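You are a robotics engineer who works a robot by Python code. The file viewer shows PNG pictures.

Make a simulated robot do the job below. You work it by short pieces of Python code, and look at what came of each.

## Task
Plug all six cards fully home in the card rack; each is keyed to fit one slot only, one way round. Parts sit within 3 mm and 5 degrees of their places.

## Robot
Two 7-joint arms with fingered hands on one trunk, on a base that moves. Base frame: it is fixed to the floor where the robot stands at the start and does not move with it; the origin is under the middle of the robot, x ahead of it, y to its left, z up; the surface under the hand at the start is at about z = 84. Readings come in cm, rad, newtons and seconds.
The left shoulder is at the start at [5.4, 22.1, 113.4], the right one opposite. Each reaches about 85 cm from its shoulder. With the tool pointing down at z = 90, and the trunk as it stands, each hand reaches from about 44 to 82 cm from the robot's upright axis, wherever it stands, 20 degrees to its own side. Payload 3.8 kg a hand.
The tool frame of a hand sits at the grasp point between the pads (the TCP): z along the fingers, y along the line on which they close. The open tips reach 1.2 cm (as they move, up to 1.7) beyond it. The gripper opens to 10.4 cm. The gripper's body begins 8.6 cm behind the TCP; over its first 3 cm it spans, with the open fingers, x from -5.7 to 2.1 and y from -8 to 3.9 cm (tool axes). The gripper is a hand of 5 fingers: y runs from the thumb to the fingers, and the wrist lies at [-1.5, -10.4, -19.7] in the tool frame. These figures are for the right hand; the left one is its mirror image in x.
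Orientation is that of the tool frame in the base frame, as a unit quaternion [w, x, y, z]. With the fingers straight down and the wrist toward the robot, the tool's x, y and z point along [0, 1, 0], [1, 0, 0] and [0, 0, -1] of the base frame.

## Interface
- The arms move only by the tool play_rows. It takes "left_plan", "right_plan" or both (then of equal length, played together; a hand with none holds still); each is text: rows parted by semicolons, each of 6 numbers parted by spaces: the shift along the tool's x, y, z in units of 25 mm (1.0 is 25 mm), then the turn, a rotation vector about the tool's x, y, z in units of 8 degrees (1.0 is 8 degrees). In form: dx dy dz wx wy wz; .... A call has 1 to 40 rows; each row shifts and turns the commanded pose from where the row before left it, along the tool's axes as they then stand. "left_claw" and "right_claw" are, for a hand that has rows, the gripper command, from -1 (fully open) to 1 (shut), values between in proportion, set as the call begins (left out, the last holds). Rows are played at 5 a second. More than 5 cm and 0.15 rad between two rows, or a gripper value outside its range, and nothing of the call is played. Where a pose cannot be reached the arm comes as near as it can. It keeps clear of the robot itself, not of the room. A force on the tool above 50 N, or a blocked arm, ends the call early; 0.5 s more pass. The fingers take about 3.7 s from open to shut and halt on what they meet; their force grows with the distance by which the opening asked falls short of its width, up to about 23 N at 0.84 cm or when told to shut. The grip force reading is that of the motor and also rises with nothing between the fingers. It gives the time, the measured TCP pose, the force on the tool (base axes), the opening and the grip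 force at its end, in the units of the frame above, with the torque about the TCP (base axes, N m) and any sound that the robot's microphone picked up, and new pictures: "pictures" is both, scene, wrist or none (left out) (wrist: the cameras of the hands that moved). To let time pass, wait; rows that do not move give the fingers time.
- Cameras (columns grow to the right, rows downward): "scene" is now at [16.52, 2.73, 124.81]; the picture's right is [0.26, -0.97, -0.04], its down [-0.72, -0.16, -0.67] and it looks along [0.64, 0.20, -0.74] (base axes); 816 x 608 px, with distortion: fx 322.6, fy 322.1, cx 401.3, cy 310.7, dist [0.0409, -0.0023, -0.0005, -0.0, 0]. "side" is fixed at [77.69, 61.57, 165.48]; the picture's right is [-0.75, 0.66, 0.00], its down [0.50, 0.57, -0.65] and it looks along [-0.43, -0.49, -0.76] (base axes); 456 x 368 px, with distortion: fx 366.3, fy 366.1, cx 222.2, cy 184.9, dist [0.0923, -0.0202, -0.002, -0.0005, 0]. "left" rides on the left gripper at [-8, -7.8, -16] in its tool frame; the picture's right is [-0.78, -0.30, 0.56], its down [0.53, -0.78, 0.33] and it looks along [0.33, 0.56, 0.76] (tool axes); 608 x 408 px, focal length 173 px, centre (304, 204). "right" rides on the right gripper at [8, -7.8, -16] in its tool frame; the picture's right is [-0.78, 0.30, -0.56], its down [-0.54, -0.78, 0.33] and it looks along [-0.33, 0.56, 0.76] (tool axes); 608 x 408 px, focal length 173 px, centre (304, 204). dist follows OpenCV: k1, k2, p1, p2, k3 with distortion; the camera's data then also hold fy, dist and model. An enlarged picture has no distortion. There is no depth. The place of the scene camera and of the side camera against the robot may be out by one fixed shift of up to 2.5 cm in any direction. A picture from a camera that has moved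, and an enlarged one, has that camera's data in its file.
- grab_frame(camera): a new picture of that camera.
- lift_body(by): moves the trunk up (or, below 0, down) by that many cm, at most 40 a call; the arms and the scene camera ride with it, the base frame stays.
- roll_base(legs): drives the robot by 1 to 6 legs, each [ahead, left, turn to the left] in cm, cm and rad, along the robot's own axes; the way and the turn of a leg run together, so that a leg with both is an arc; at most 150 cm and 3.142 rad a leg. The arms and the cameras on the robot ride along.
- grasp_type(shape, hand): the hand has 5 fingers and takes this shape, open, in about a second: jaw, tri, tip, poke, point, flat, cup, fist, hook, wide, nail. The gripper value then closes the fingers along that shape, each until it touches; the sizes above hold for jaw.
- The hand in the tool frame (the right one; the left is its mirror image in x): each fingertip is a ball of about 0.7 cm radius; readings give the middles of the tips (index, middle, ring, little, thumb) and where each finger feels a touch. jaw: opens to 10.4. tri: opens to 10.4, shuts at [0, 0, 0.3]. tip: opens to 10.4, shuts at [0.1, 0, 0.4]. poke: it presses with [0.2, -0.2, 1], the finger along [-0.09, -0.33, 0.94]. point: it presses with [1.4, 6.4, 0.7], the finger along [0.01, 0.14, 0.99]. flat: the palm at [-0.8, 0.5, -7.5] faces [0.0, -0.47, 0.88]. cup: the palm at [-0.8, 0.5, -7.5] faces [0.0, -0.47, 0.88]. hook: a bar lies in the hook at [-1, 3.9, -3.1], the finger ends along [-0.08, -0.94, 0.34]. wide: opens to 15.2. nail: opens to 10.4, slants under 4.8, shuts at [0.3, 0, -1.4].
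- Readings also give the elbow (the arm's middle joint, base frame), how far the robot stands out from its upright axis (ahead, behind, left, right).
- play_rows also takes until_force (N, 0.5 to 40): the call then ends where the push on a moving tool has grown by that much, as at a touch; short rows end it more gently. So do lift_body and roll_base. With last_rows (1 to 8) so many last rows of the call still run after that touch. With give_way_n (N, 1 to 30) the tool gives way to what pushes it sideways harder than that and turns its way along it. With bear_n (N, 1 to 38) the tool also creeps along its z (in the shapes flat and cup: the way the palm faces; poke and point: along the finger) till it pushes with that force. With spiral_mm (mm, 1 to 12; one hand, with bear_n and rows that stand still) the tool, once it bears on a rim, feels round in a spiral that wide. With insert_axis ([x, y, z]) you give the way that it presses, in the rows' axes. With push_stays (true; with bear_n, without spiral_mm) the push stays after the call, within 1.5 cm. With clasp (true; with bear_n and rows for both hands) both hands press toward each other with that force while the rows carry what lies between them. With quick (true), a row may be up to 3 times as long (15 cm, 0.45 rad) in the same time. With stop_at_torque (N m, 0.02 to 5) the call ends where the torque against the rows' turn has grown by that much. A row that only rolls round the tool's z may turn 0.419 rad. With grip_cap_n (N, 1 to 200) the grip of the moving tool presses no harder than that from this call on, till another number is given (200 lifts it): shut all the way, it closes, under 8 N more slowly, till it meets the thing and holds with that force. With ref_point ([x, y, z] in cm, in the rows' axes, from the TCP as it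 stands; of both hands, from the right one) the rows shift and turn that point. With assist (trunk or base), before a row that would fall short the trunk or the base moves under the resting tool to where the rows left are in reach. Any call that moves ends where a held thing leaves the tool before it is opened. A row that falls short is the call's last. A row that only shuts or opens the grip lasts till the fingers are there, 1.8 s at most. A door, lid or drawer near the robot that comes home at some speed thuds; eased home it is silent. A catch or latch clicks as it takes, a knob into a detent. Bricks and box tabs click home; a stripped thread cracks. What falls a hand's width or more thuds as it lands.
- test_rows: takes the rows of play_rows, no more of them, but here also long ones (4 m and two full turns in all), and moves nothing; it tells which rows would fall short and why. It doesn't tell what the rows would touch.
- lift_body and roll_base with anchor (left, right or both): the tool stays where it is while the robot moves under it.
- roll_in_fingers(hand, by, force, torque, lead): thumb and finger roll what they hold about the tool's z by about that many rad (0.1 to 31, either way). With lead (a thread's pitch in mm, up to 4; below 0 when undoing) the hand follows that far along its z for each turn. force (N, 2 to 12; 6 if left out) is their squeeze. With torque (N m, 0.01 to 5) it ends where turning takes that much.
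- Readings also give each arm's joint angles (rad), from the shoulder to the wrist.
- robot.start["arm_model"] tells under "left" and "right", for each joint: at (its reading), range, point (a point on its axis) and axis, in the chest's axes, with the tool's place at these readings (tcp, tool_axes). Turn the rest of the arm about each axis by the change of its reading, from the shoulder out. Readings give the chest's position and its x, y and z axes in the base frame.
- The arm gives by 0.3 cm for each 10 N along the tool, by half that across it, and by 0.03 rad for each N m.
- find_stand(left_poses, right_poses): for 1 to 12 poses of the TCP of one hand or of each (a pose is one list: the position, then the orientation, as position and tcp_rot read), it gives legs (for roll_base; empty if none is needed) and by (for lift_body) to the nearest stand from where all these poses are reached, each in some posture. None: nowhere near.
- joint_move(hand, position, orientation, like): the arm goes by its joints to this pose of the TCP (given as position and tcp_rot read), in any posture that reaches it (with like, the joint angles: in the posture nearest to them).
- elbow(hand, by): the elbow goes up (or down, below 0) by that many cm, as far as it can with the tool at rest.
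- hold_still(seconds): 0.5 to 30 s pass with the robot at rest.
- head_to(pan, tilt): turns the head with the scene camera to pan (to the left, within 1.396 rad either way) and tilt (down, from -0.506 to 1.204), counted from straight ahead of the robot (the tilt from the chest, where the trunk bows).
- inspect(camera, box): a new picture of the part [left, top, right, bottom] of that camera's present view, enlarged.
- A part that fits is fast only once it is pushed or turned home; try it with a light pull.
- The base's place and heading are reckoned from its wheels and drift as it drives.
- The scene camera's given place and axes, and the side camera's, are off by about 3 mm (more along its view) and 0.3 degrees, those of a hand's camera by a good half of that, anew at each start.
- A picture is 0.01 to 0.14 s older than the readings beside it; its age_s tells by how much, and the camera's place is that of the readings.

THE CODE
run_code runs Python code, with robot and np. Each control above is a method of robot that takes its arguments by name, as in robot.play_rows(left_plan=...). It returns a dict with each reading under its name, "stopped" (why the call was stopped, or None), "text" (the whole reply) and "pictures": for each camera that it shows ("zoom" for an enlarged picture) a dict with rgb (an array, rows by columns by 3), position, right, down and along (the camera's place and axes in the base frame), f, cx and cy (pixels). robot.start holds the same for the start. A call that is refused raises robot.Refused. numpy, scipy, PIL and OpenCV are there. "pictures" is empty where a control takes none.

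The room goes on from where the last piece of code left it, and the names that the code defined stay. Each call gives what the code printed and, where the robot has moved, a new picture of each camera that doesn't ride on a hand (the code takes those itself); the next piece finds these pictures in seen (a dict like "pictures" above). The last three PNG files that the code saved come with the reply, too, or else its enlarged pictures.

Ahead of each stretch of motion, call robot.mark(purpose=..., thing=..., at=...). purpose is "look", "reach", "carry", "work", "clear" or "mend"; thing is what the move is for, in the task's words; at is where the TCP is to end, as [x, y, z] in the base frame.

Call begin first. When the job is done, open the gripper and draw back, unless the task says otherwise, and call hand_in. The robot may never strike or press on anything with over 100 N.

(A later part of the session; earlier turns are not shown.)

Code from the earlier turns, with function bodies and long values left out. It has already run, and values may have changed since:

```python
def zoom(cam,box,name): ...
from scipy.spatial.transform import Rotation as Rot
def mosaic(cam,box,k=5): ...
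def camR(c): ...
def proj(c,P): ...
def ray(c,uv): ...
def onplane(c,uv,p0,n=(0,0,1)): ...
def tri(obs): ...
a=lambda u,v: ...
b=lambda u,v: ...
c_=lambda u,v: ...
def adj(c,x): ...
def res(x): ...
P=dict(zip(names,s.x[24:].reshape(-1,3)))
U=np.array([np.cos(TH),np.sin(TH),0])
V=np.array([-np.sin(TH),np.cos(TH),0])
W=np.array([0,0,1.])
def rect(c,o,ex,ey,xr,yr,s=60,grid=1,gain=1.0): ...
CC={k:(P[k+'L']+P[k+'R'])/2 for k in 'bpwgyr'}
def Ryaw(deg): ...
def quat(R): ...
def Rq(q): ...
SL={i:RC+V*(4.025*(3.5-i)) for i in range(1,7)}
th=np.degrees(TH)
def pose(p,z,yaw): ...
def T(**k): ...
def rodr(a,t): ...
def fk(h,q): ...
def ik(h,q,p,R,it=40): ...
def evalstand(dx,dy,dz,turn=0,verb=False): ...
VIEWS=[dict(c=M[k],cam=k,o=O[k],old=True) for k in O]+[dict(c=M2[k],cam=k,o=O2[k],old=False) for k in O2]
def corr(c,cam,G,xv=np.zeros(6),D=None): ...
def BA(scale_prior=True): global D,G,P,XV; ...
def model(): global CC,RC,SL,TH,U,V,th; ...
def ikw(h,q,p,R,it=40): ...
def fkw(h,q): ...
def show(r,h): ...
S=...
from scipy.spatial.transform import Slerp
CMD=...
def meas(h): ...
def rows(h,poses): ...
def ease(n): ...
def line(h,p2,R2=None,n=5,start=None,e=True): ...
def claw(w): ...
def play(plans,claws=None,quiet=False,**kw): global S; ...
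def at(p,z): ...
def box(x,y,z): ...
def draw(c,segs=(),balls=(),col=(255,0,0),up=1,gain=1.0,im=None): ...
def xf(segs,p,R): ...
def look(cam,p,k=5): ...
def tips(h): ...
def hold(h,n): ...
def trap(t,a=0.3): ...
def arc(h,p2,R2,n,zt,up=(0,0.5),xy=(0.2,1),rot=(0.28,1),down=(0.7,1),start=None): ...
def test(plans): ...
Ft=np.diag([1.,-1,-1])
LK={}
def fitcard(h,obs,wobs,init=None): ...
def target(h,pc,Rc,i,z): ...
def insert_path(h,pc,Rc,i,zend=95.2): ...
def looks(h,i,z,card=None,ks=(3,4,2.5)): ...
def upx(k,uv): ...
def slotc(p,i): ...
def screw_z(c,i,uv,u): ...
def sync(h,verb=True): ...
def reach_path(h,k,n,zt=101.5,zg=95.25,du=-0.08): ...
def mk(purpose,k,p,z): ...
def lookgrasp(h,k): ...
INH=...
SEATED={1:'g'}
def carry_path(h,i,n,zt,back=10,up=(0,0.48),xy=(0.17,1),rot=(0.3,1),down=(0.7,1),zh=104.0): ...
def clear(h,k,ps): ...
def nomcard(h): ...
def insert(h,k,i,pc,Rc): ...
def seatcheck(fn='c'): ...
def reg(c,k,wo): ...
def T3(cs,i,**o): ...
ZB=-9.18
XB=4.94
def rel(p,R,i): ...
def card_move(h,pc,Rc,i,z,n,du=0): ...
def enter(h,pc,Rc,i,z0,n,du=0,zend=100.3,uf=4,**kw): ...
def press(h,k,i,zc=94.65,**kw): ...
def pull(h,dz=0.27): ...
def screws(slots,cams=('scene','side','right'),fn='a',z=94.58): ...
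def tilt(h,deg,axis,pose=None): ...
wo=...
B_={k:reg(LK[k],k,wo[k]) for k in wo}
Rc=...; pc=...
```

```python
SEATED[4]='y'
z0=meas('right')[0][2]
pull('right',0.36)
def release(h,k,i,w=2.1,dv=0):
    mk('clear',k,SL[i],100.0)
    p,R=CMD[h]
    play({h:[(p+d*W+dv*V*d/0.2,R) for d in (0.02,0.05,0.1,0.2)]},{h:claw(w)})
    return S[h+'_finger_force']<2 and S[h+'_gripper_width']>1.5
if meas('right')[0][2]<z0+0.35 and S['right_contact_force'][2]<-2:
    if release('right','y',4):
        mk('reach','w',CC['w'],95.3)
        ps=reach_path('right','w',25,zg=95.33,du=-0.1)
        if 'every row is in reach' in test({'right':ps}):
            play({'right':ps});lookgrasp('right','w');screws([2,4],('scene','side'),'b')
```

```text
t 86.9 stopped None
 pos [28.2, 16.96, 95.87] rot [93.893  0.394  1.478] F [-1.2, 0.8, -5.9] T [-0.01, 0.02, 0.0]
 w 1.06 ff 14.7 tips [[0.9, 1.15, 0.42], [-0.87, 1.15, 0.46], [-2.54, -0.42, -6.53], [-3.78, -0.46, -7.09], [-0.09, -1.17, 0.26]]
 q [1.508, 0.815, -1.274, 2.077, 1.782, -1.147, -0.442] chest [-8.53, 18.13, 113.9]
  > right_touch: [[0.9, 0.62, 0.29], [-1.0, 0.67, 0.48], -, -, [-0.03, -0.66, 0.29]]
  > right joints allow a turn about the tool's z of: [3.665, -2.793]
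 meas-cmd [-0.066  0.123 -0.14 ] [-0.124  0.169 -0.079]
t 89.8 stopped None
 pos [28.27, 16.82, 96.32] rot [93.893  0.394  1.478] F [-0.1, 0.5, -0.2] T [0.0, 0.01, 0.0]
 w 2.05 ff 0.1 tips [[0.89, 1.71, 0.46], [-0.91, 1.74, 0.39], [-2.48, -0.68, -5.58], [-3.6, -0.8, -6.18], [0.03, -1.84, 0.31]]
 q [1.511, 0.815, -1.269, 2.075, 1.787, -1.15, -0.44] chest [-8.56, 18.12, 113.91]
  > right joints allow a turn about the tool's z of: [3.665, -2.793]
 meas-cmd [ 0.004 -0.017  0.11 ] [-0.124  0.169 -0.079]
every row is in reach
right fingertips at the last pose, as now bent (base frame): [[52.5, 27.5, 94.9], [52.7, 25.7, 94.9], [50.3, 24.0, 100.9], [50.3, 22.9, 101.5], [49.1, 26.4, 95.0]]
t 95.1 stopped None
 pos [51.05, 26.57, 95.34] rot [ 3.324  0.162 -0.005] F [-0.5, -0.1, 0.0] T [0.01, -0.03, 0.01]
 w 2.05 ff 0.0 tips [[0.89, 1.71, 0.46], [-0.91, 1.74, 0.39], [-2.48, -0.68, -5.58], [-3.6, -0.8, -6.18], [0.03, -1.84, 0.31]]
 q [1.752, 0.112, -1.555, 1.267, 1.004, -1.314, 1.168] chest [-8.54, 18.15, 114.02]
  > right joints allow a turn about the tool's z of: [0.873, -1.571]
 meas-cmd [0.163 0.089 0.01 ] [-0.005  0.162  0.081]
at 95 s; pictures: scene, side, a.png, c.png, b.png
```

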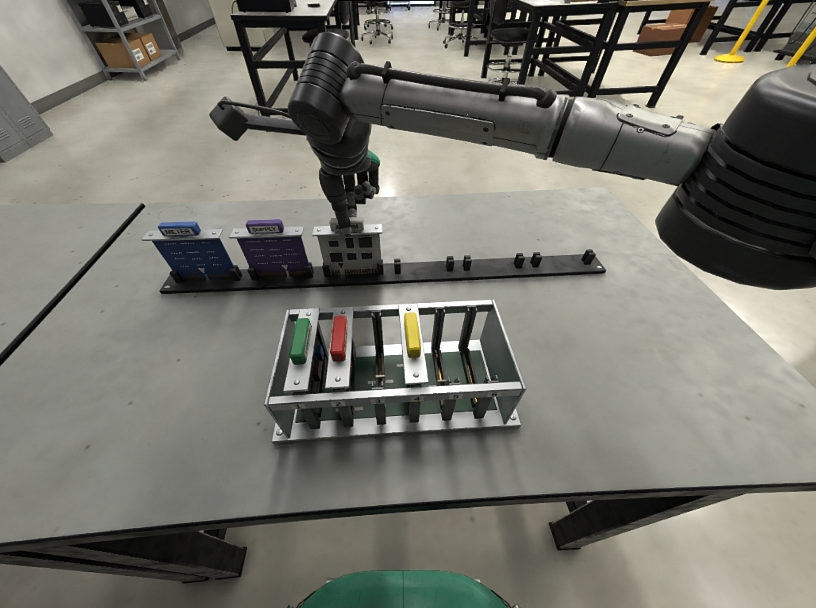

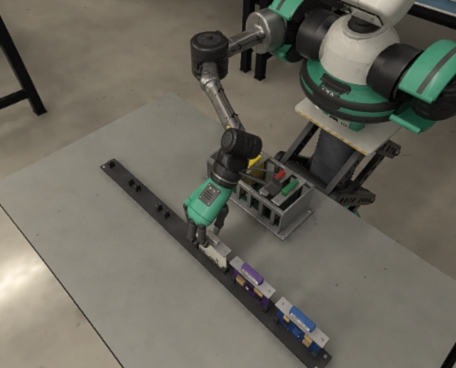

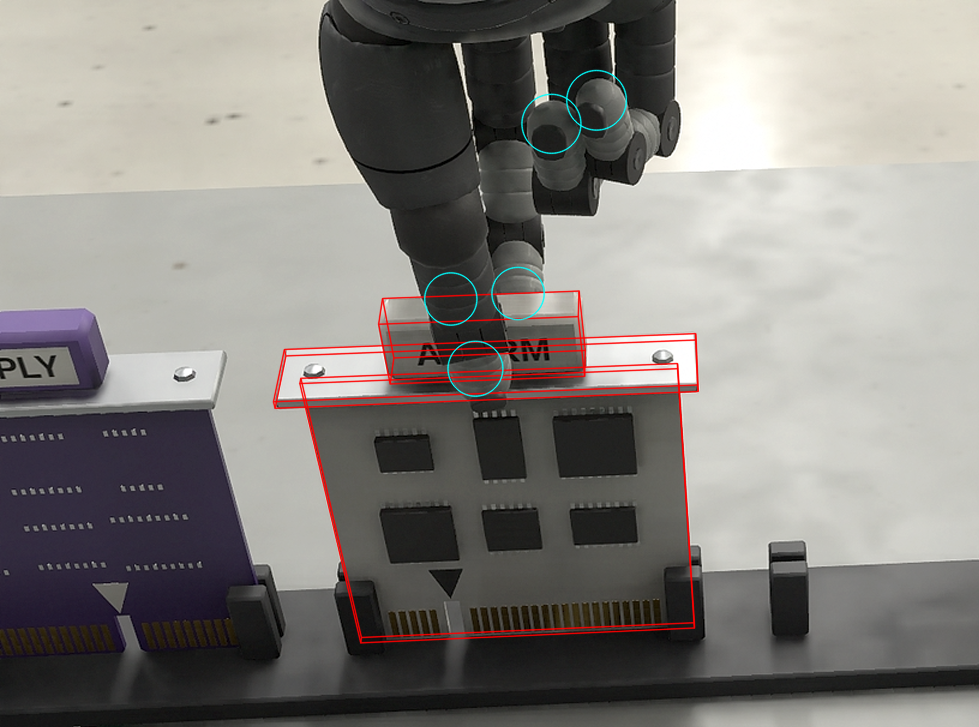

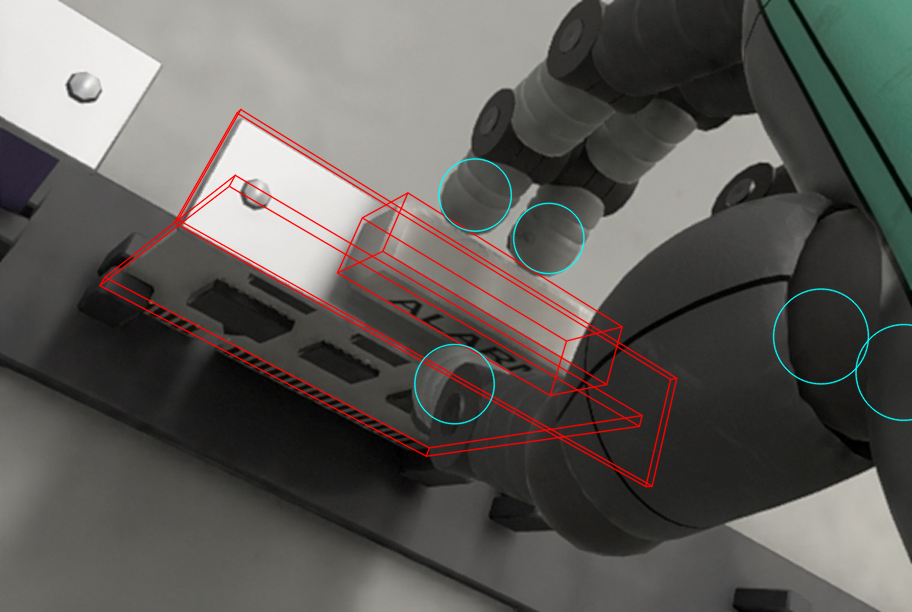

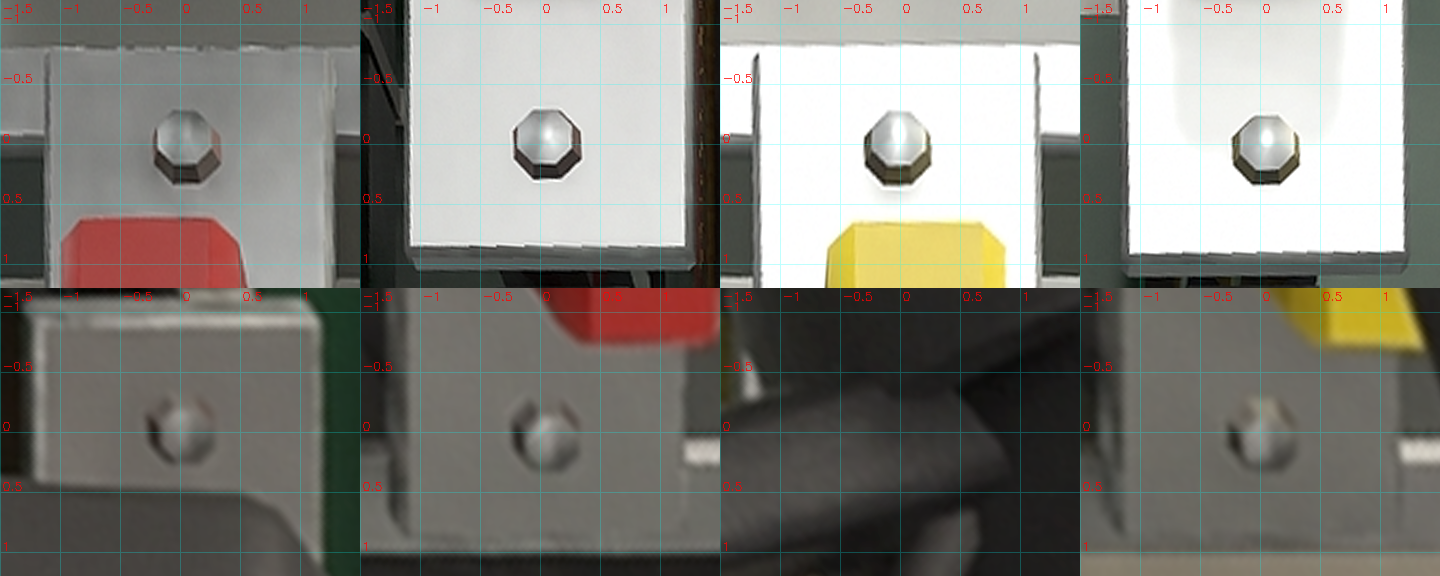

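```python
INH['right']=(np.array([-0.26,-0.06,1.42]),Rot.from_rotvec(np.radians([1.6,-0.1,0.4])).as_matrix()@Ft)
play({'right':hold('right',1)},{'right':1.0},grip_cap_n=10)
ps=carry_path('right',6,24,107,back=6,zh=103.8);clear('right','w',ps);r=test({'right':ps})
```

```text
t 96.4 stopped None
 pos [51.04, 26.58, 95.35] rot [ 3.324  0.162 -0.005] F [0.3, 0.8, -0.2] T [0.0, 0.0, 0.02]
 w 0.94 ff 10.1 tips [[0.88, 1.21, 0.37], [-0.92, 1.14, 0.39], [-2.56, -0.68, -5.95], [-3.64, -0.74, -6.61], [-0.07, -1.34, 0.33]]
 q [1.752, 0.112, -1.555, 1.269, 1.004, -1.314, 1.168] chest [-8.54, 18.16, 114.02]
  > right_touch: [[0.89, 0.72, 0.38], [-0.92, 0.68, 0.39], -, -, [-0.09, -0.75, 0.35]]
  > right joints allow a turn about the tool's z of: [0.873, -1.571]
 meas-cmd [0.153 0.099 0.02 ] [-0.005  0.162  0.081]
{'p': 1.8, 'ph': 4.8, 'rack': 0.9, 2: 3.0, '2h': 4.9, 4: 1.3, '4h': 0.0} max step 2.7050617361361344 0.13418133001243315
[[0.0, 0.0, 0.2], [0.0, 0.0, 0.8], [0.0, 0.0, 1.9], [0.0, 0.0, 3.3], [-0.1, -0.0, 4.7], [-0.3, -0.0, 6.2], [-0.6, -0.0, 7.6], [-1.2, -0.1, 9.1], [-2.0, -0.3, 10.3]]
every row is in reach
right fingertips at the last pose, as now bent (base frame): [[27.7, 10.0, 104.9], [29.5, 10.1, 104.9], [31.2, 8.2, 111.2], [32.4, 8.1, 111.8], [28.8, 7.6, 104.9]]
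at 96 s; pictures: scene, side
```

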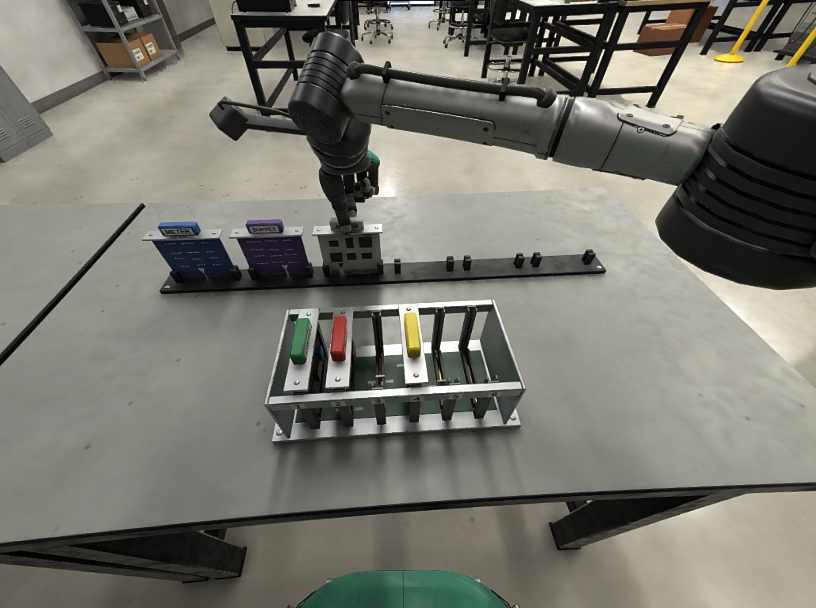

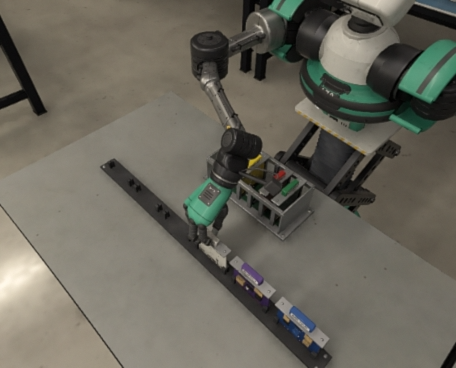

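```python
def carry_path(h,i,n,zt,pm=(-10,0),up=(0,0.48),xy=(0.17,1),rot=(0.3,1),down=(0.7,1),zh=103.8):
    p,R=CMD[h]
    Rd=Ryaw(th+(90 if h=='right' else -90))@Ft
    R2=Rd@INH[h][1].T;p2=at(SL[i],zh)-R2@INH[h][0]
    sl=Slerp([0,1],Rot.from_matrix([R,R2]));out=[];pm=p+pm[0]*U+pm[1]*V
    f=lambda t,w:float(trap((t-w[0])/(w[1]-w[0])))
    for t in np.arange(1,n+1)/n:
        s=f(t,xy);q=(1-s)**2*p+2*s*(1-s)*pm+s*s*p2;q[2]=p[2]+(zt-p[2])*f(t,up)+(p2[2]-zt)*f(t,down)
        out.append((q,sl(min(1,f(t,rot))).as_matrix()))
    return out
ps=carry_path('right',6,24,107.6,pm=(-6,-14),xy=(0.18,1),rot=(0.26,0.96),down=(0.75,1));clear('right','w',ps);r=test({'right':ps})
```

```text
{'p': 1.8, 'ph': 4.8, 'rack': 0.9, 4: 2.7, '4h': 3.5} max step 2.2131657913607197 0.13418133001243304
[[0.0, 0.0, 0.2], [0.0, 0.0, 0.9], [0.0, 0.0, 2.0], [0.0, 0.0, 3.5], [-0.0, -0.1, 5.0], [-0.2, -0.5, 6.5], [-0.6, -1.2, 8.0], [-1.1, -2.3, 9.5], [-1.8, -3.6, 10.9]]
every row is in reach
right fingertips at the last pose, as now bent (base frame): [[27.7, 10.0, 104.9], [29.5, 10.2, 104.9], [31.3, 8.2, 111.2], [32.4, 8.1, 111.8], [28.8, 7.6, 104.9]]
at 96 s; pictures: scene, side
```

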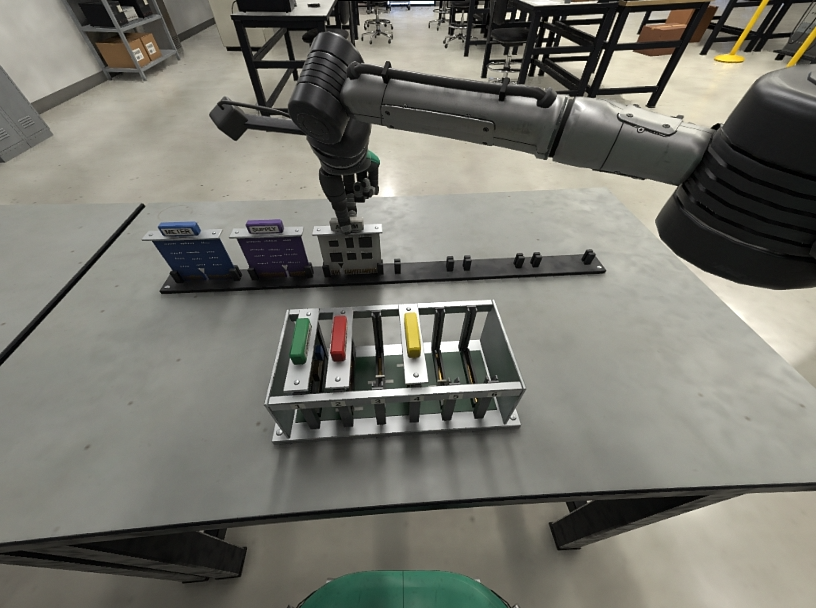

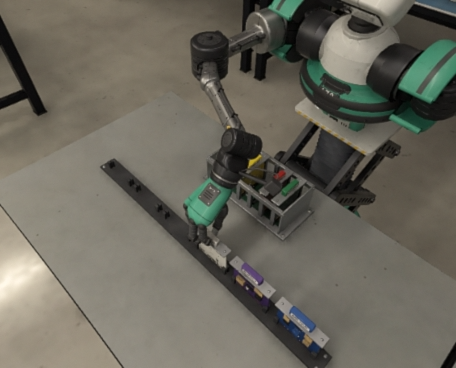

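```python
mk('carry','w',SL[6],95.8)
play({'right':ps})
looks('right',6,98,ks=(3,4,2.5))
```

```text
t 101.6 stopped None
 pos [28.83, 8.89, 105.3] rot [93.437  0.274  1.483] F [-0.4, 0.1, -0.6] T [-0.02, 0.02, -0.03]
 w 0.96 ff 10.1 tips [[0.79, 1.13, 0.42], [-0.86, 1.19, 0.35], [-2.48, -0.34, -6.61], [-3.73, -0.58, -7.02], [-0.07, -1.34, 0.33]]
 q [1.566, 0.979, -1.038, 2.046, 2.025, -1.386, -0.531] chest [-8.51, 17.96, 113.94]
  > right_touch: [[0.75, 0.6, 0.35], [-0.86, 0.74, 0.42], -, -, [0.0, -0.9, 0.28]]
  > right joints allow a turn about the tool's z of: [3.84, -2.443]
 meas-cmd [0.132 0.028 0.078] [-0.109  0.083 -0.201]
at 102 s; pictures: scene, side, a.png, b.png, c.png
```

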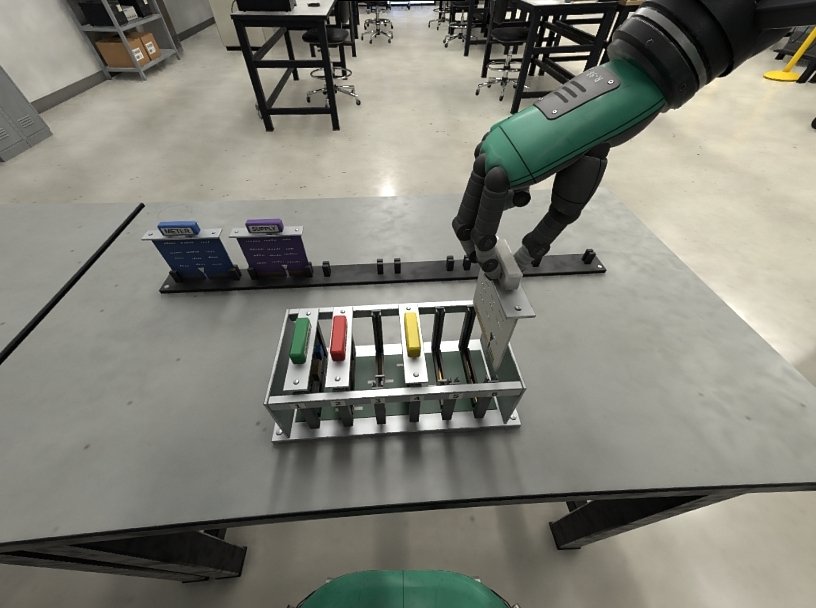

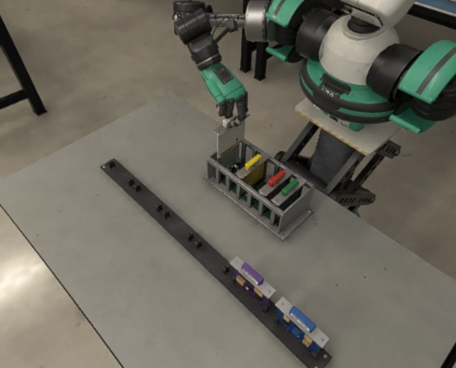

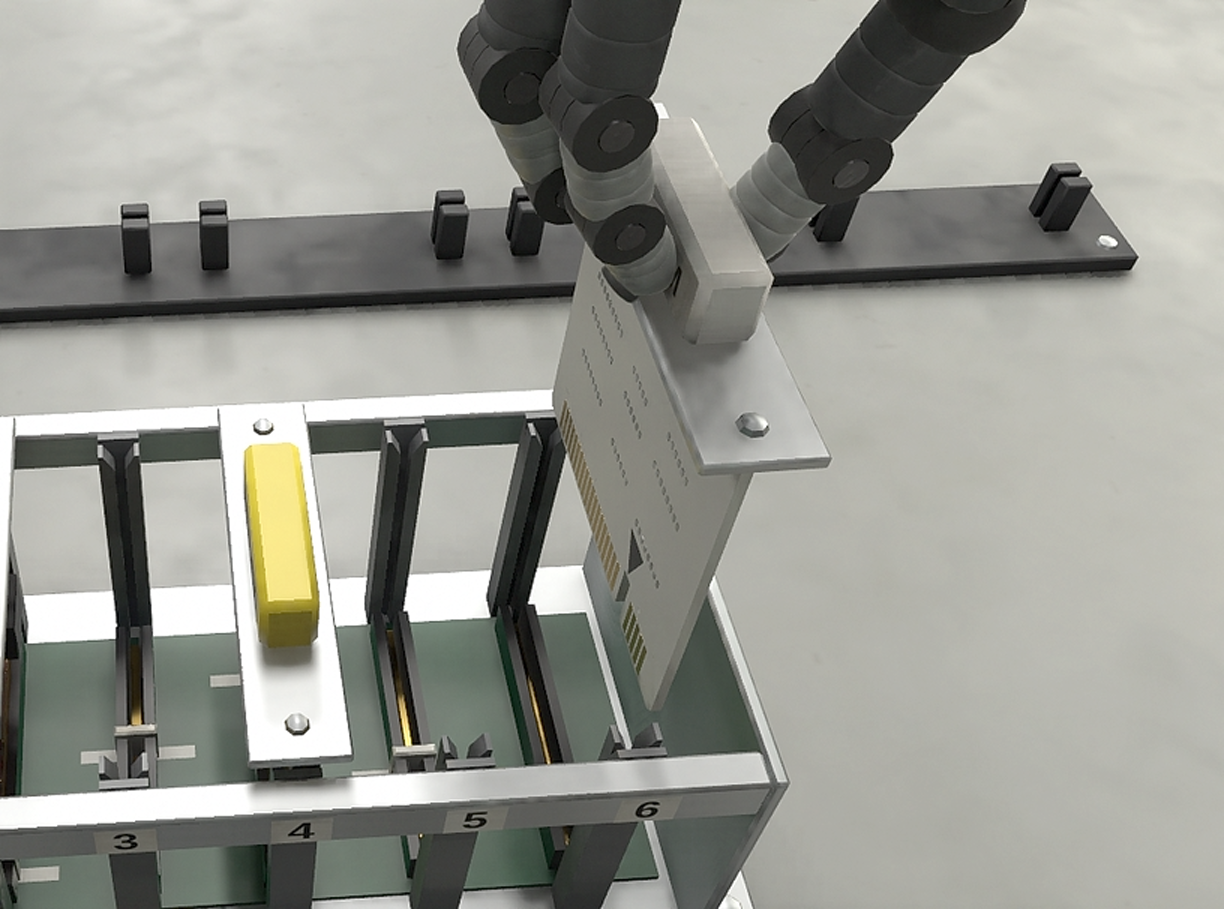

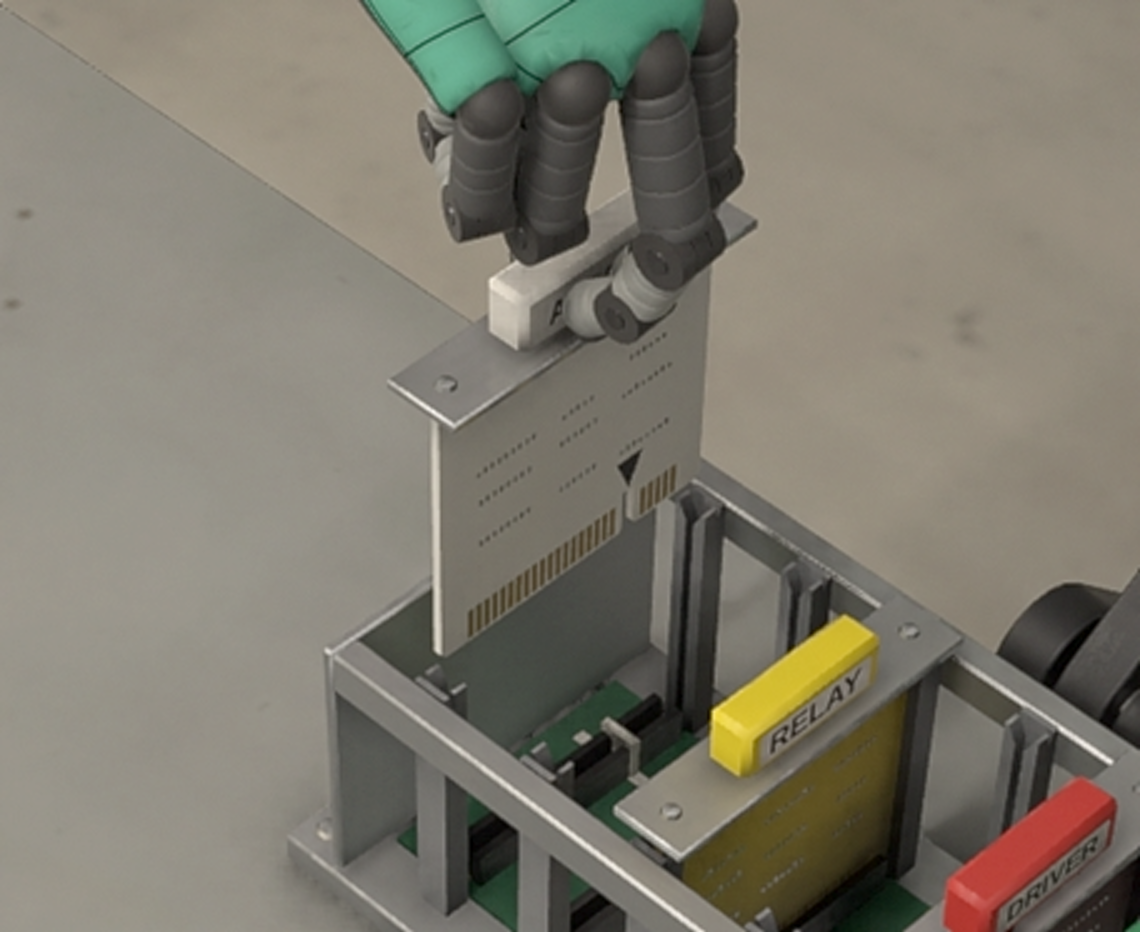

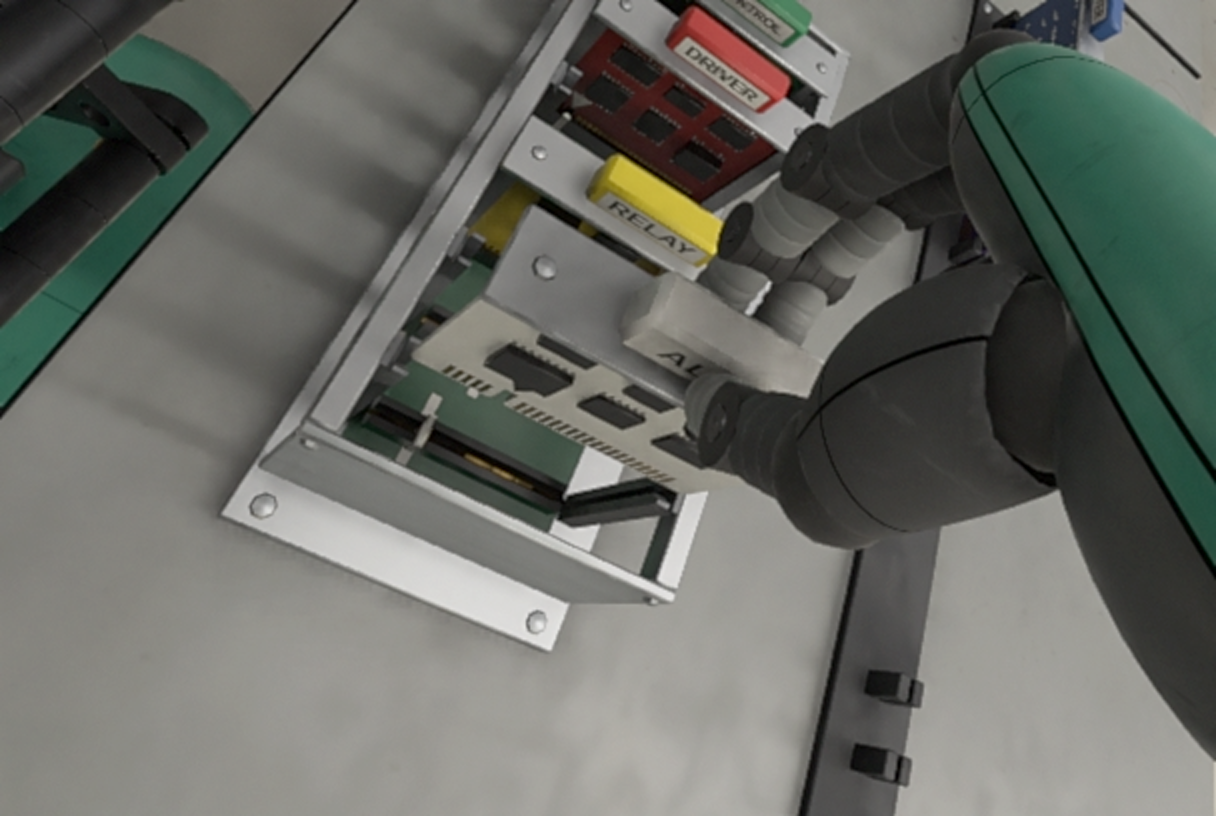

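```python
wo={'scene':dict(k3=(136,728),k5=(413,750)),
  'side':dict(k6=(620,727),cFR=(287,838)),
  'right':{'2n':(627,4),'cFR':(553,650)}}
B_={k:reg(LK[k],k,wo[k]) for k in wo}
P['4n']=T3(B_,4,scene=(297,722),side=(909,630));P['4f']=T3(B_,4,scene=(263,425),side=(672,810))
P['NR']=onplane(VIEWS[0]['C'],c_(1526,879),P['NL'][2]);P['FR']=onplane(VIEWS[0]['C'],c_(1595,389),P['FL'][2])
wo['right'].update({'4n':(540,153),'NR':(263,505),'FR':(537,622)})
pc,Rc=fitcard('right',{'scene':[((4.6,0,.1),(753,424)),((XB,0,ZB),(654,710)),((5.5,-1.2,0),(701,465)),((5.5,1.2,0),(831,458)),((2.1,-.12,-7.85),(632,573))],
 'side':[((-4.6,0,.1),(447,383)),((-XB,0,ZB),(439,653)),((2.1,-.12,-7.85),(627,485)),((-5.5,-1.2,0),(453,425)),((-5.5,1.2,0),(387,379)),((5.5,-1.2,0),(758,220))],
 'right':[((4.6,0,.1),(544,266)),((XB,.12,ZB),(412,357)),((-XB,.12,ZB),(683,493))]},wo)
rel(pc,Rc,6)
```

```text
[-4.566 -0.017 94.6  ] [[-1.0, 0.6], [-0.9, -0.5]]
    [ 4.618  0.068 94.642] [[-1.2, 0.7], [-1.2, -0.8]]
scene [[-0.8, -1.7], [1.3, 0.1], [-0.2, 2.3], [1.6, 0.2], [-3.4, 2.8]] | [[-0.3, -0.4], [0.8, -1.3]] [ 0.004  0.01  -0.021] [ 0.014 -0.047 -0.01 ]
side [[-0.9, -1.4], [-0.0, -1.3], [0.6, 1.4], [1.5, 1.1], [-1.3, -0.2], [1.5, -1.4]] | [[-0.4, 2.2], [-0.2, -0.8]] [ 0.004  0.004 -0.004] [ 0.008 -0.011 -0.001]
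right [[3.0, 1.4], [-1.3, 0.6], [2.2, 1.7]] | [[-0.6, 0.2], [-1.7, 0.5], [0.9, -0.2], [0.4, 0.1], [0.2, -0.9]] [ 0.267 -0.061  0.029] [-0.03  -0.061 -0.067]
in hand [-0.233 -0.116  1.398] [ 2.108  0.237 -0.604]
   (0, 0, 0) [  0.104  -0.039 103.899]
   (4.94, 0, -9.18) [-4.901 -0.207 94.755]
   (-4.94, 0, -9.18) [ 4.978 -0.068 94.684]
at 102 s; pictures: none, as the robot has not moved
```

```python
enter('right',pc,Rc,6,103.2,3)
looks('right',6,95,ks=(4,5,3))
```

```text
t 104.4 stopped None
 pos [28.71, 8.93, 101.72] rot [92.861  0.163  1.944] F [-0.7, -0.4, -1.7] T [-0.01, 0.0, 0.01]
 w 0.96 ff 10.0 tips [[0.79, 1.13, 0.42], [-0.86, 1.19, 0.35], [-2.48, -0.34, -6.61], [-3.73, -0.58, -7.02], [-0.07, -1.34, 0.33]]
 q [1.51, 1.023, -1.089, 2.091, 1.983, -1.306, -0.567] chest [-8.5, 17.96, 113.92]
  > right_touch: [[0.84, 0.63, 0.43], [-0.85, 0.67, 0.39], -, -, [0.04, -0.78, 0.31]]
  > right joints allow a turn about the tool's z of: [3.84, -2.618]
 meas-cmd [0.06  0.031 0.059] [-0.227  0.327  0.13 ]
at 104 s; pictures: scene, side, a.png, b.png, c.png
```

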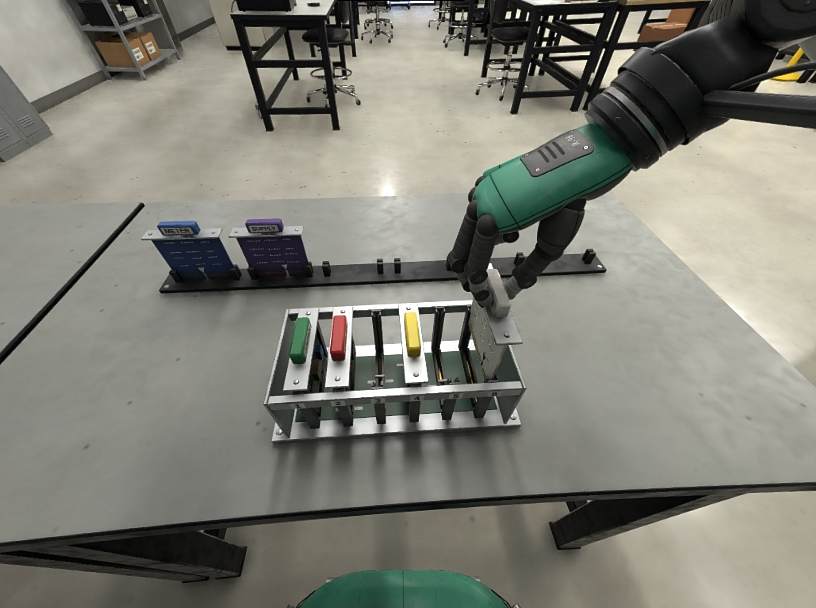

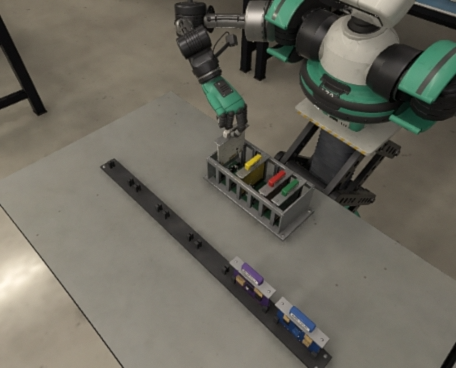

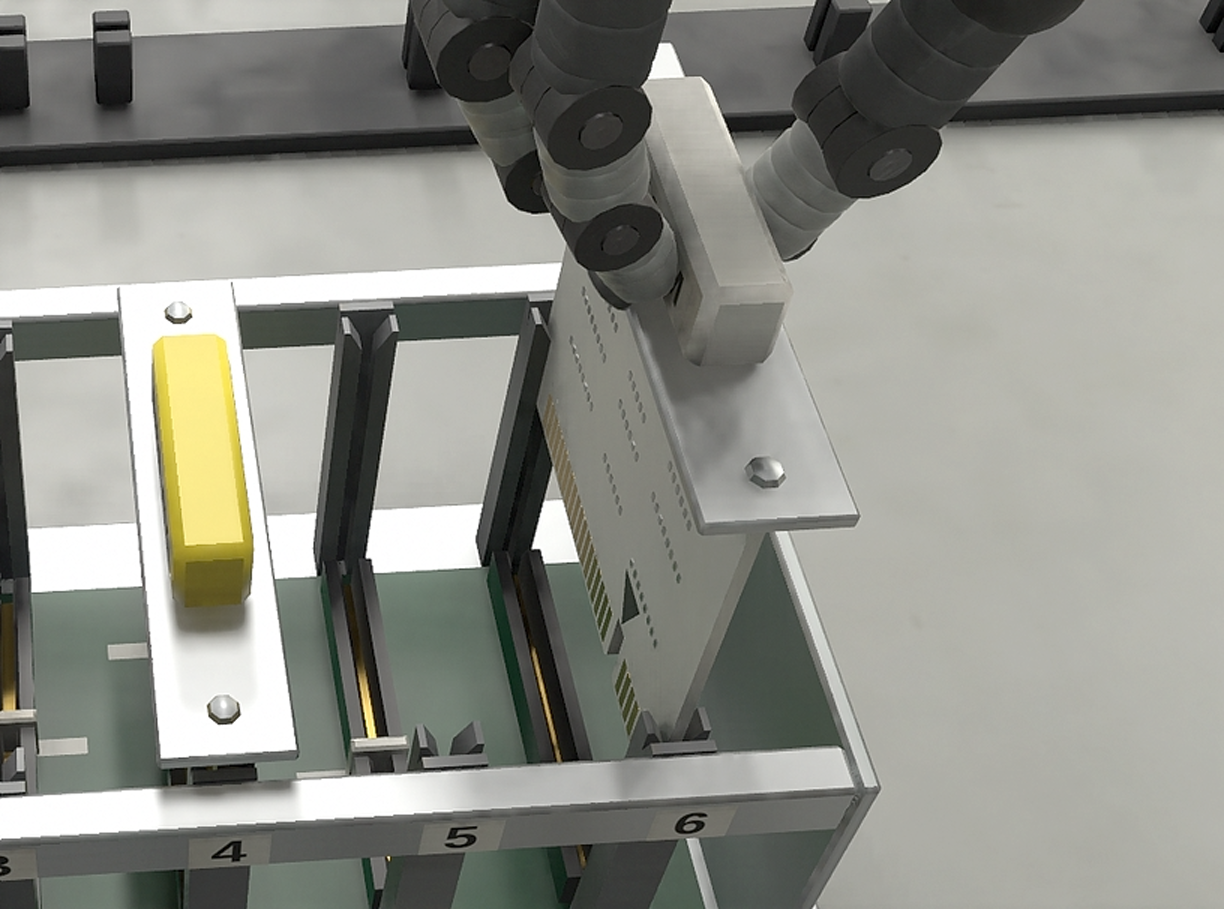

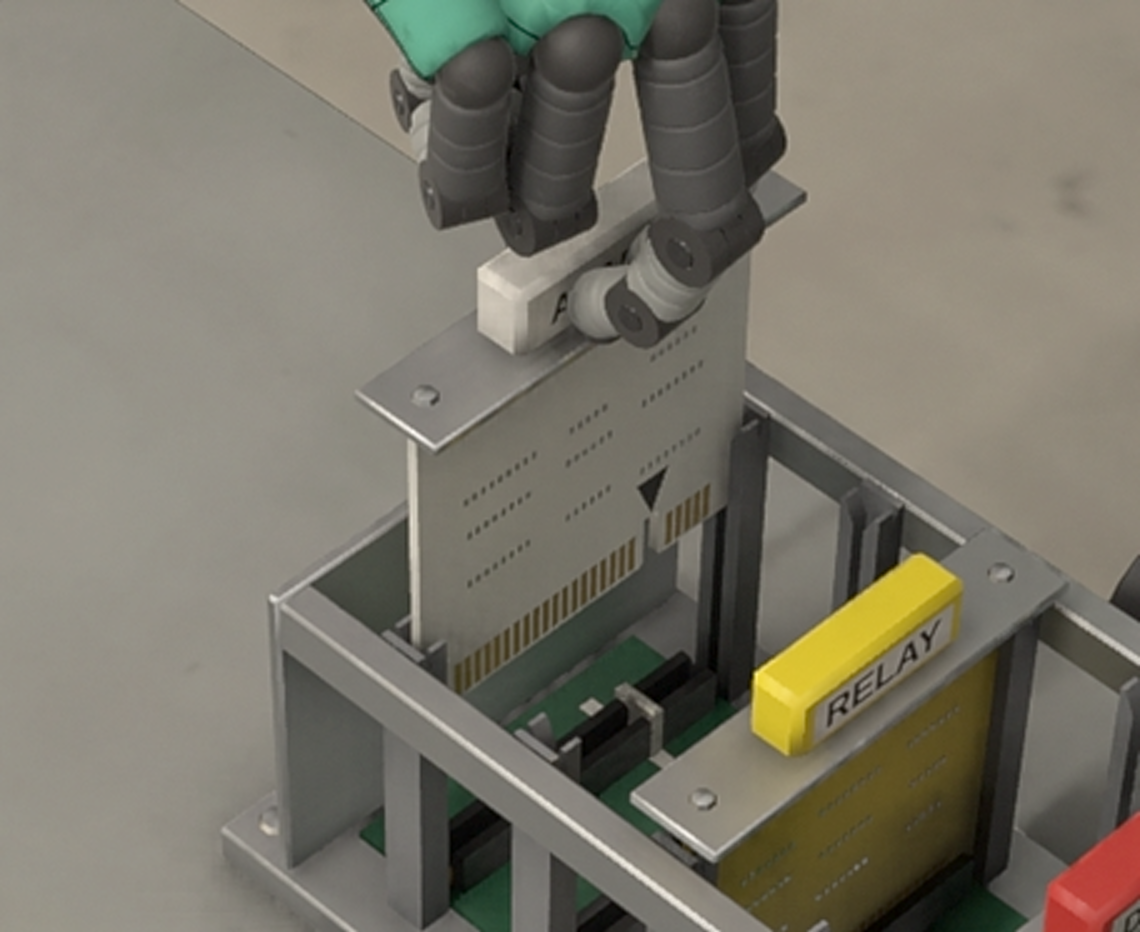

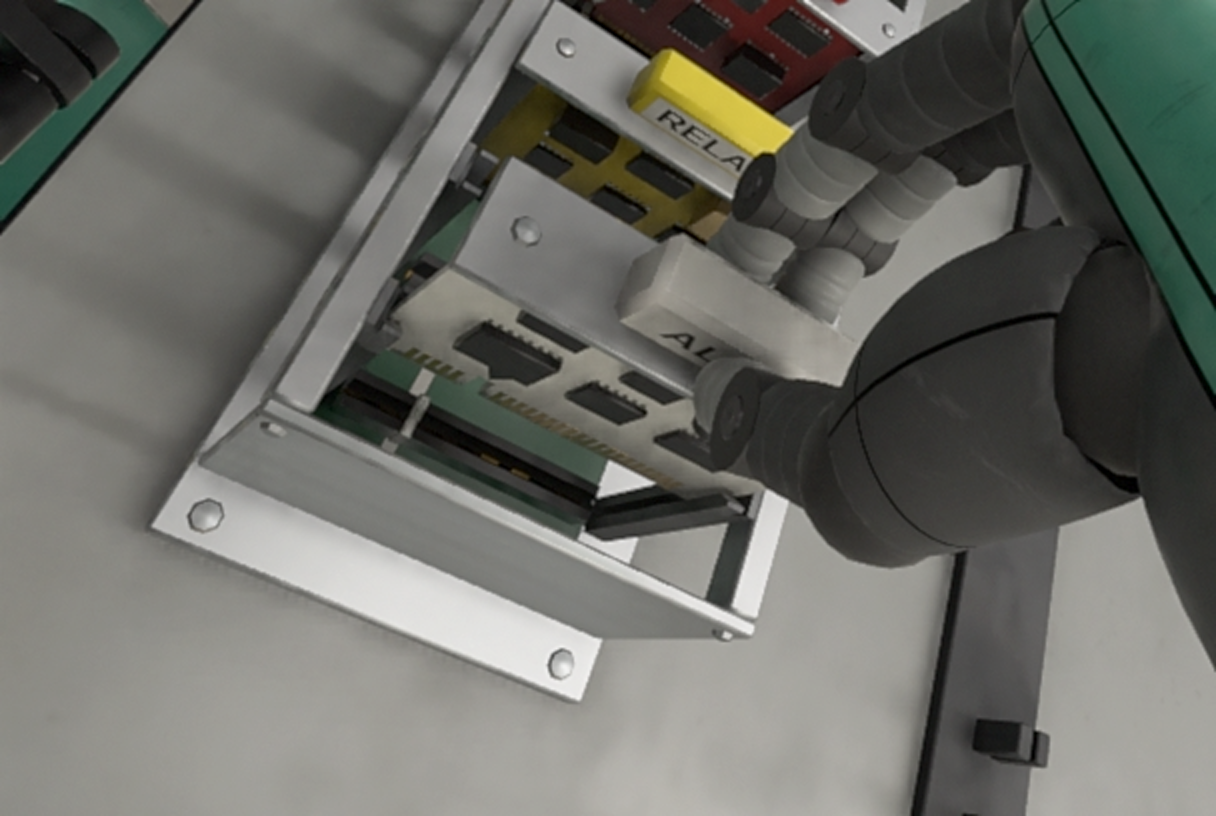

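```python
press('right','w',6,zc=94.65,grip_cap_n=15)
screws([4,6])
```

```text
t 108.6 stopped None
 pos [28.8, 9.08, 95.75] rot [92.646 -0.517  2.418] F [2.9, -0.3, 24.4] T [-0.02, 0.02, -0.05]
 w 0.95 ff 14.5 tips [[0.97, 1.01, 0.37], [-0.85, 1.13, 0.28], [-2.48, -0.34, -6.61], [-3.73, -0.58, -7.02], [-0.1, -1.27, 0.26]]
 q [1.377, 1.061, -1.134, 2.131, 1.878, -1.19, -0.635] chest [-8.74, 18.1, 113.97]
  > right_touch: [[1.07, 0.78, 0.61], [-1.02, 0.75, 0.45], -, -, [-0.07, -0.95, 0.37]]
  > right joints allow a turn about the tool's z of: [1.222, -2.793]
  > heard: snap
 meas-cmd [0.15  0.181 1.1  ] [ 0.248 -0.345 -0.111]
at 109 s; pictures: scene, side, a.png
```

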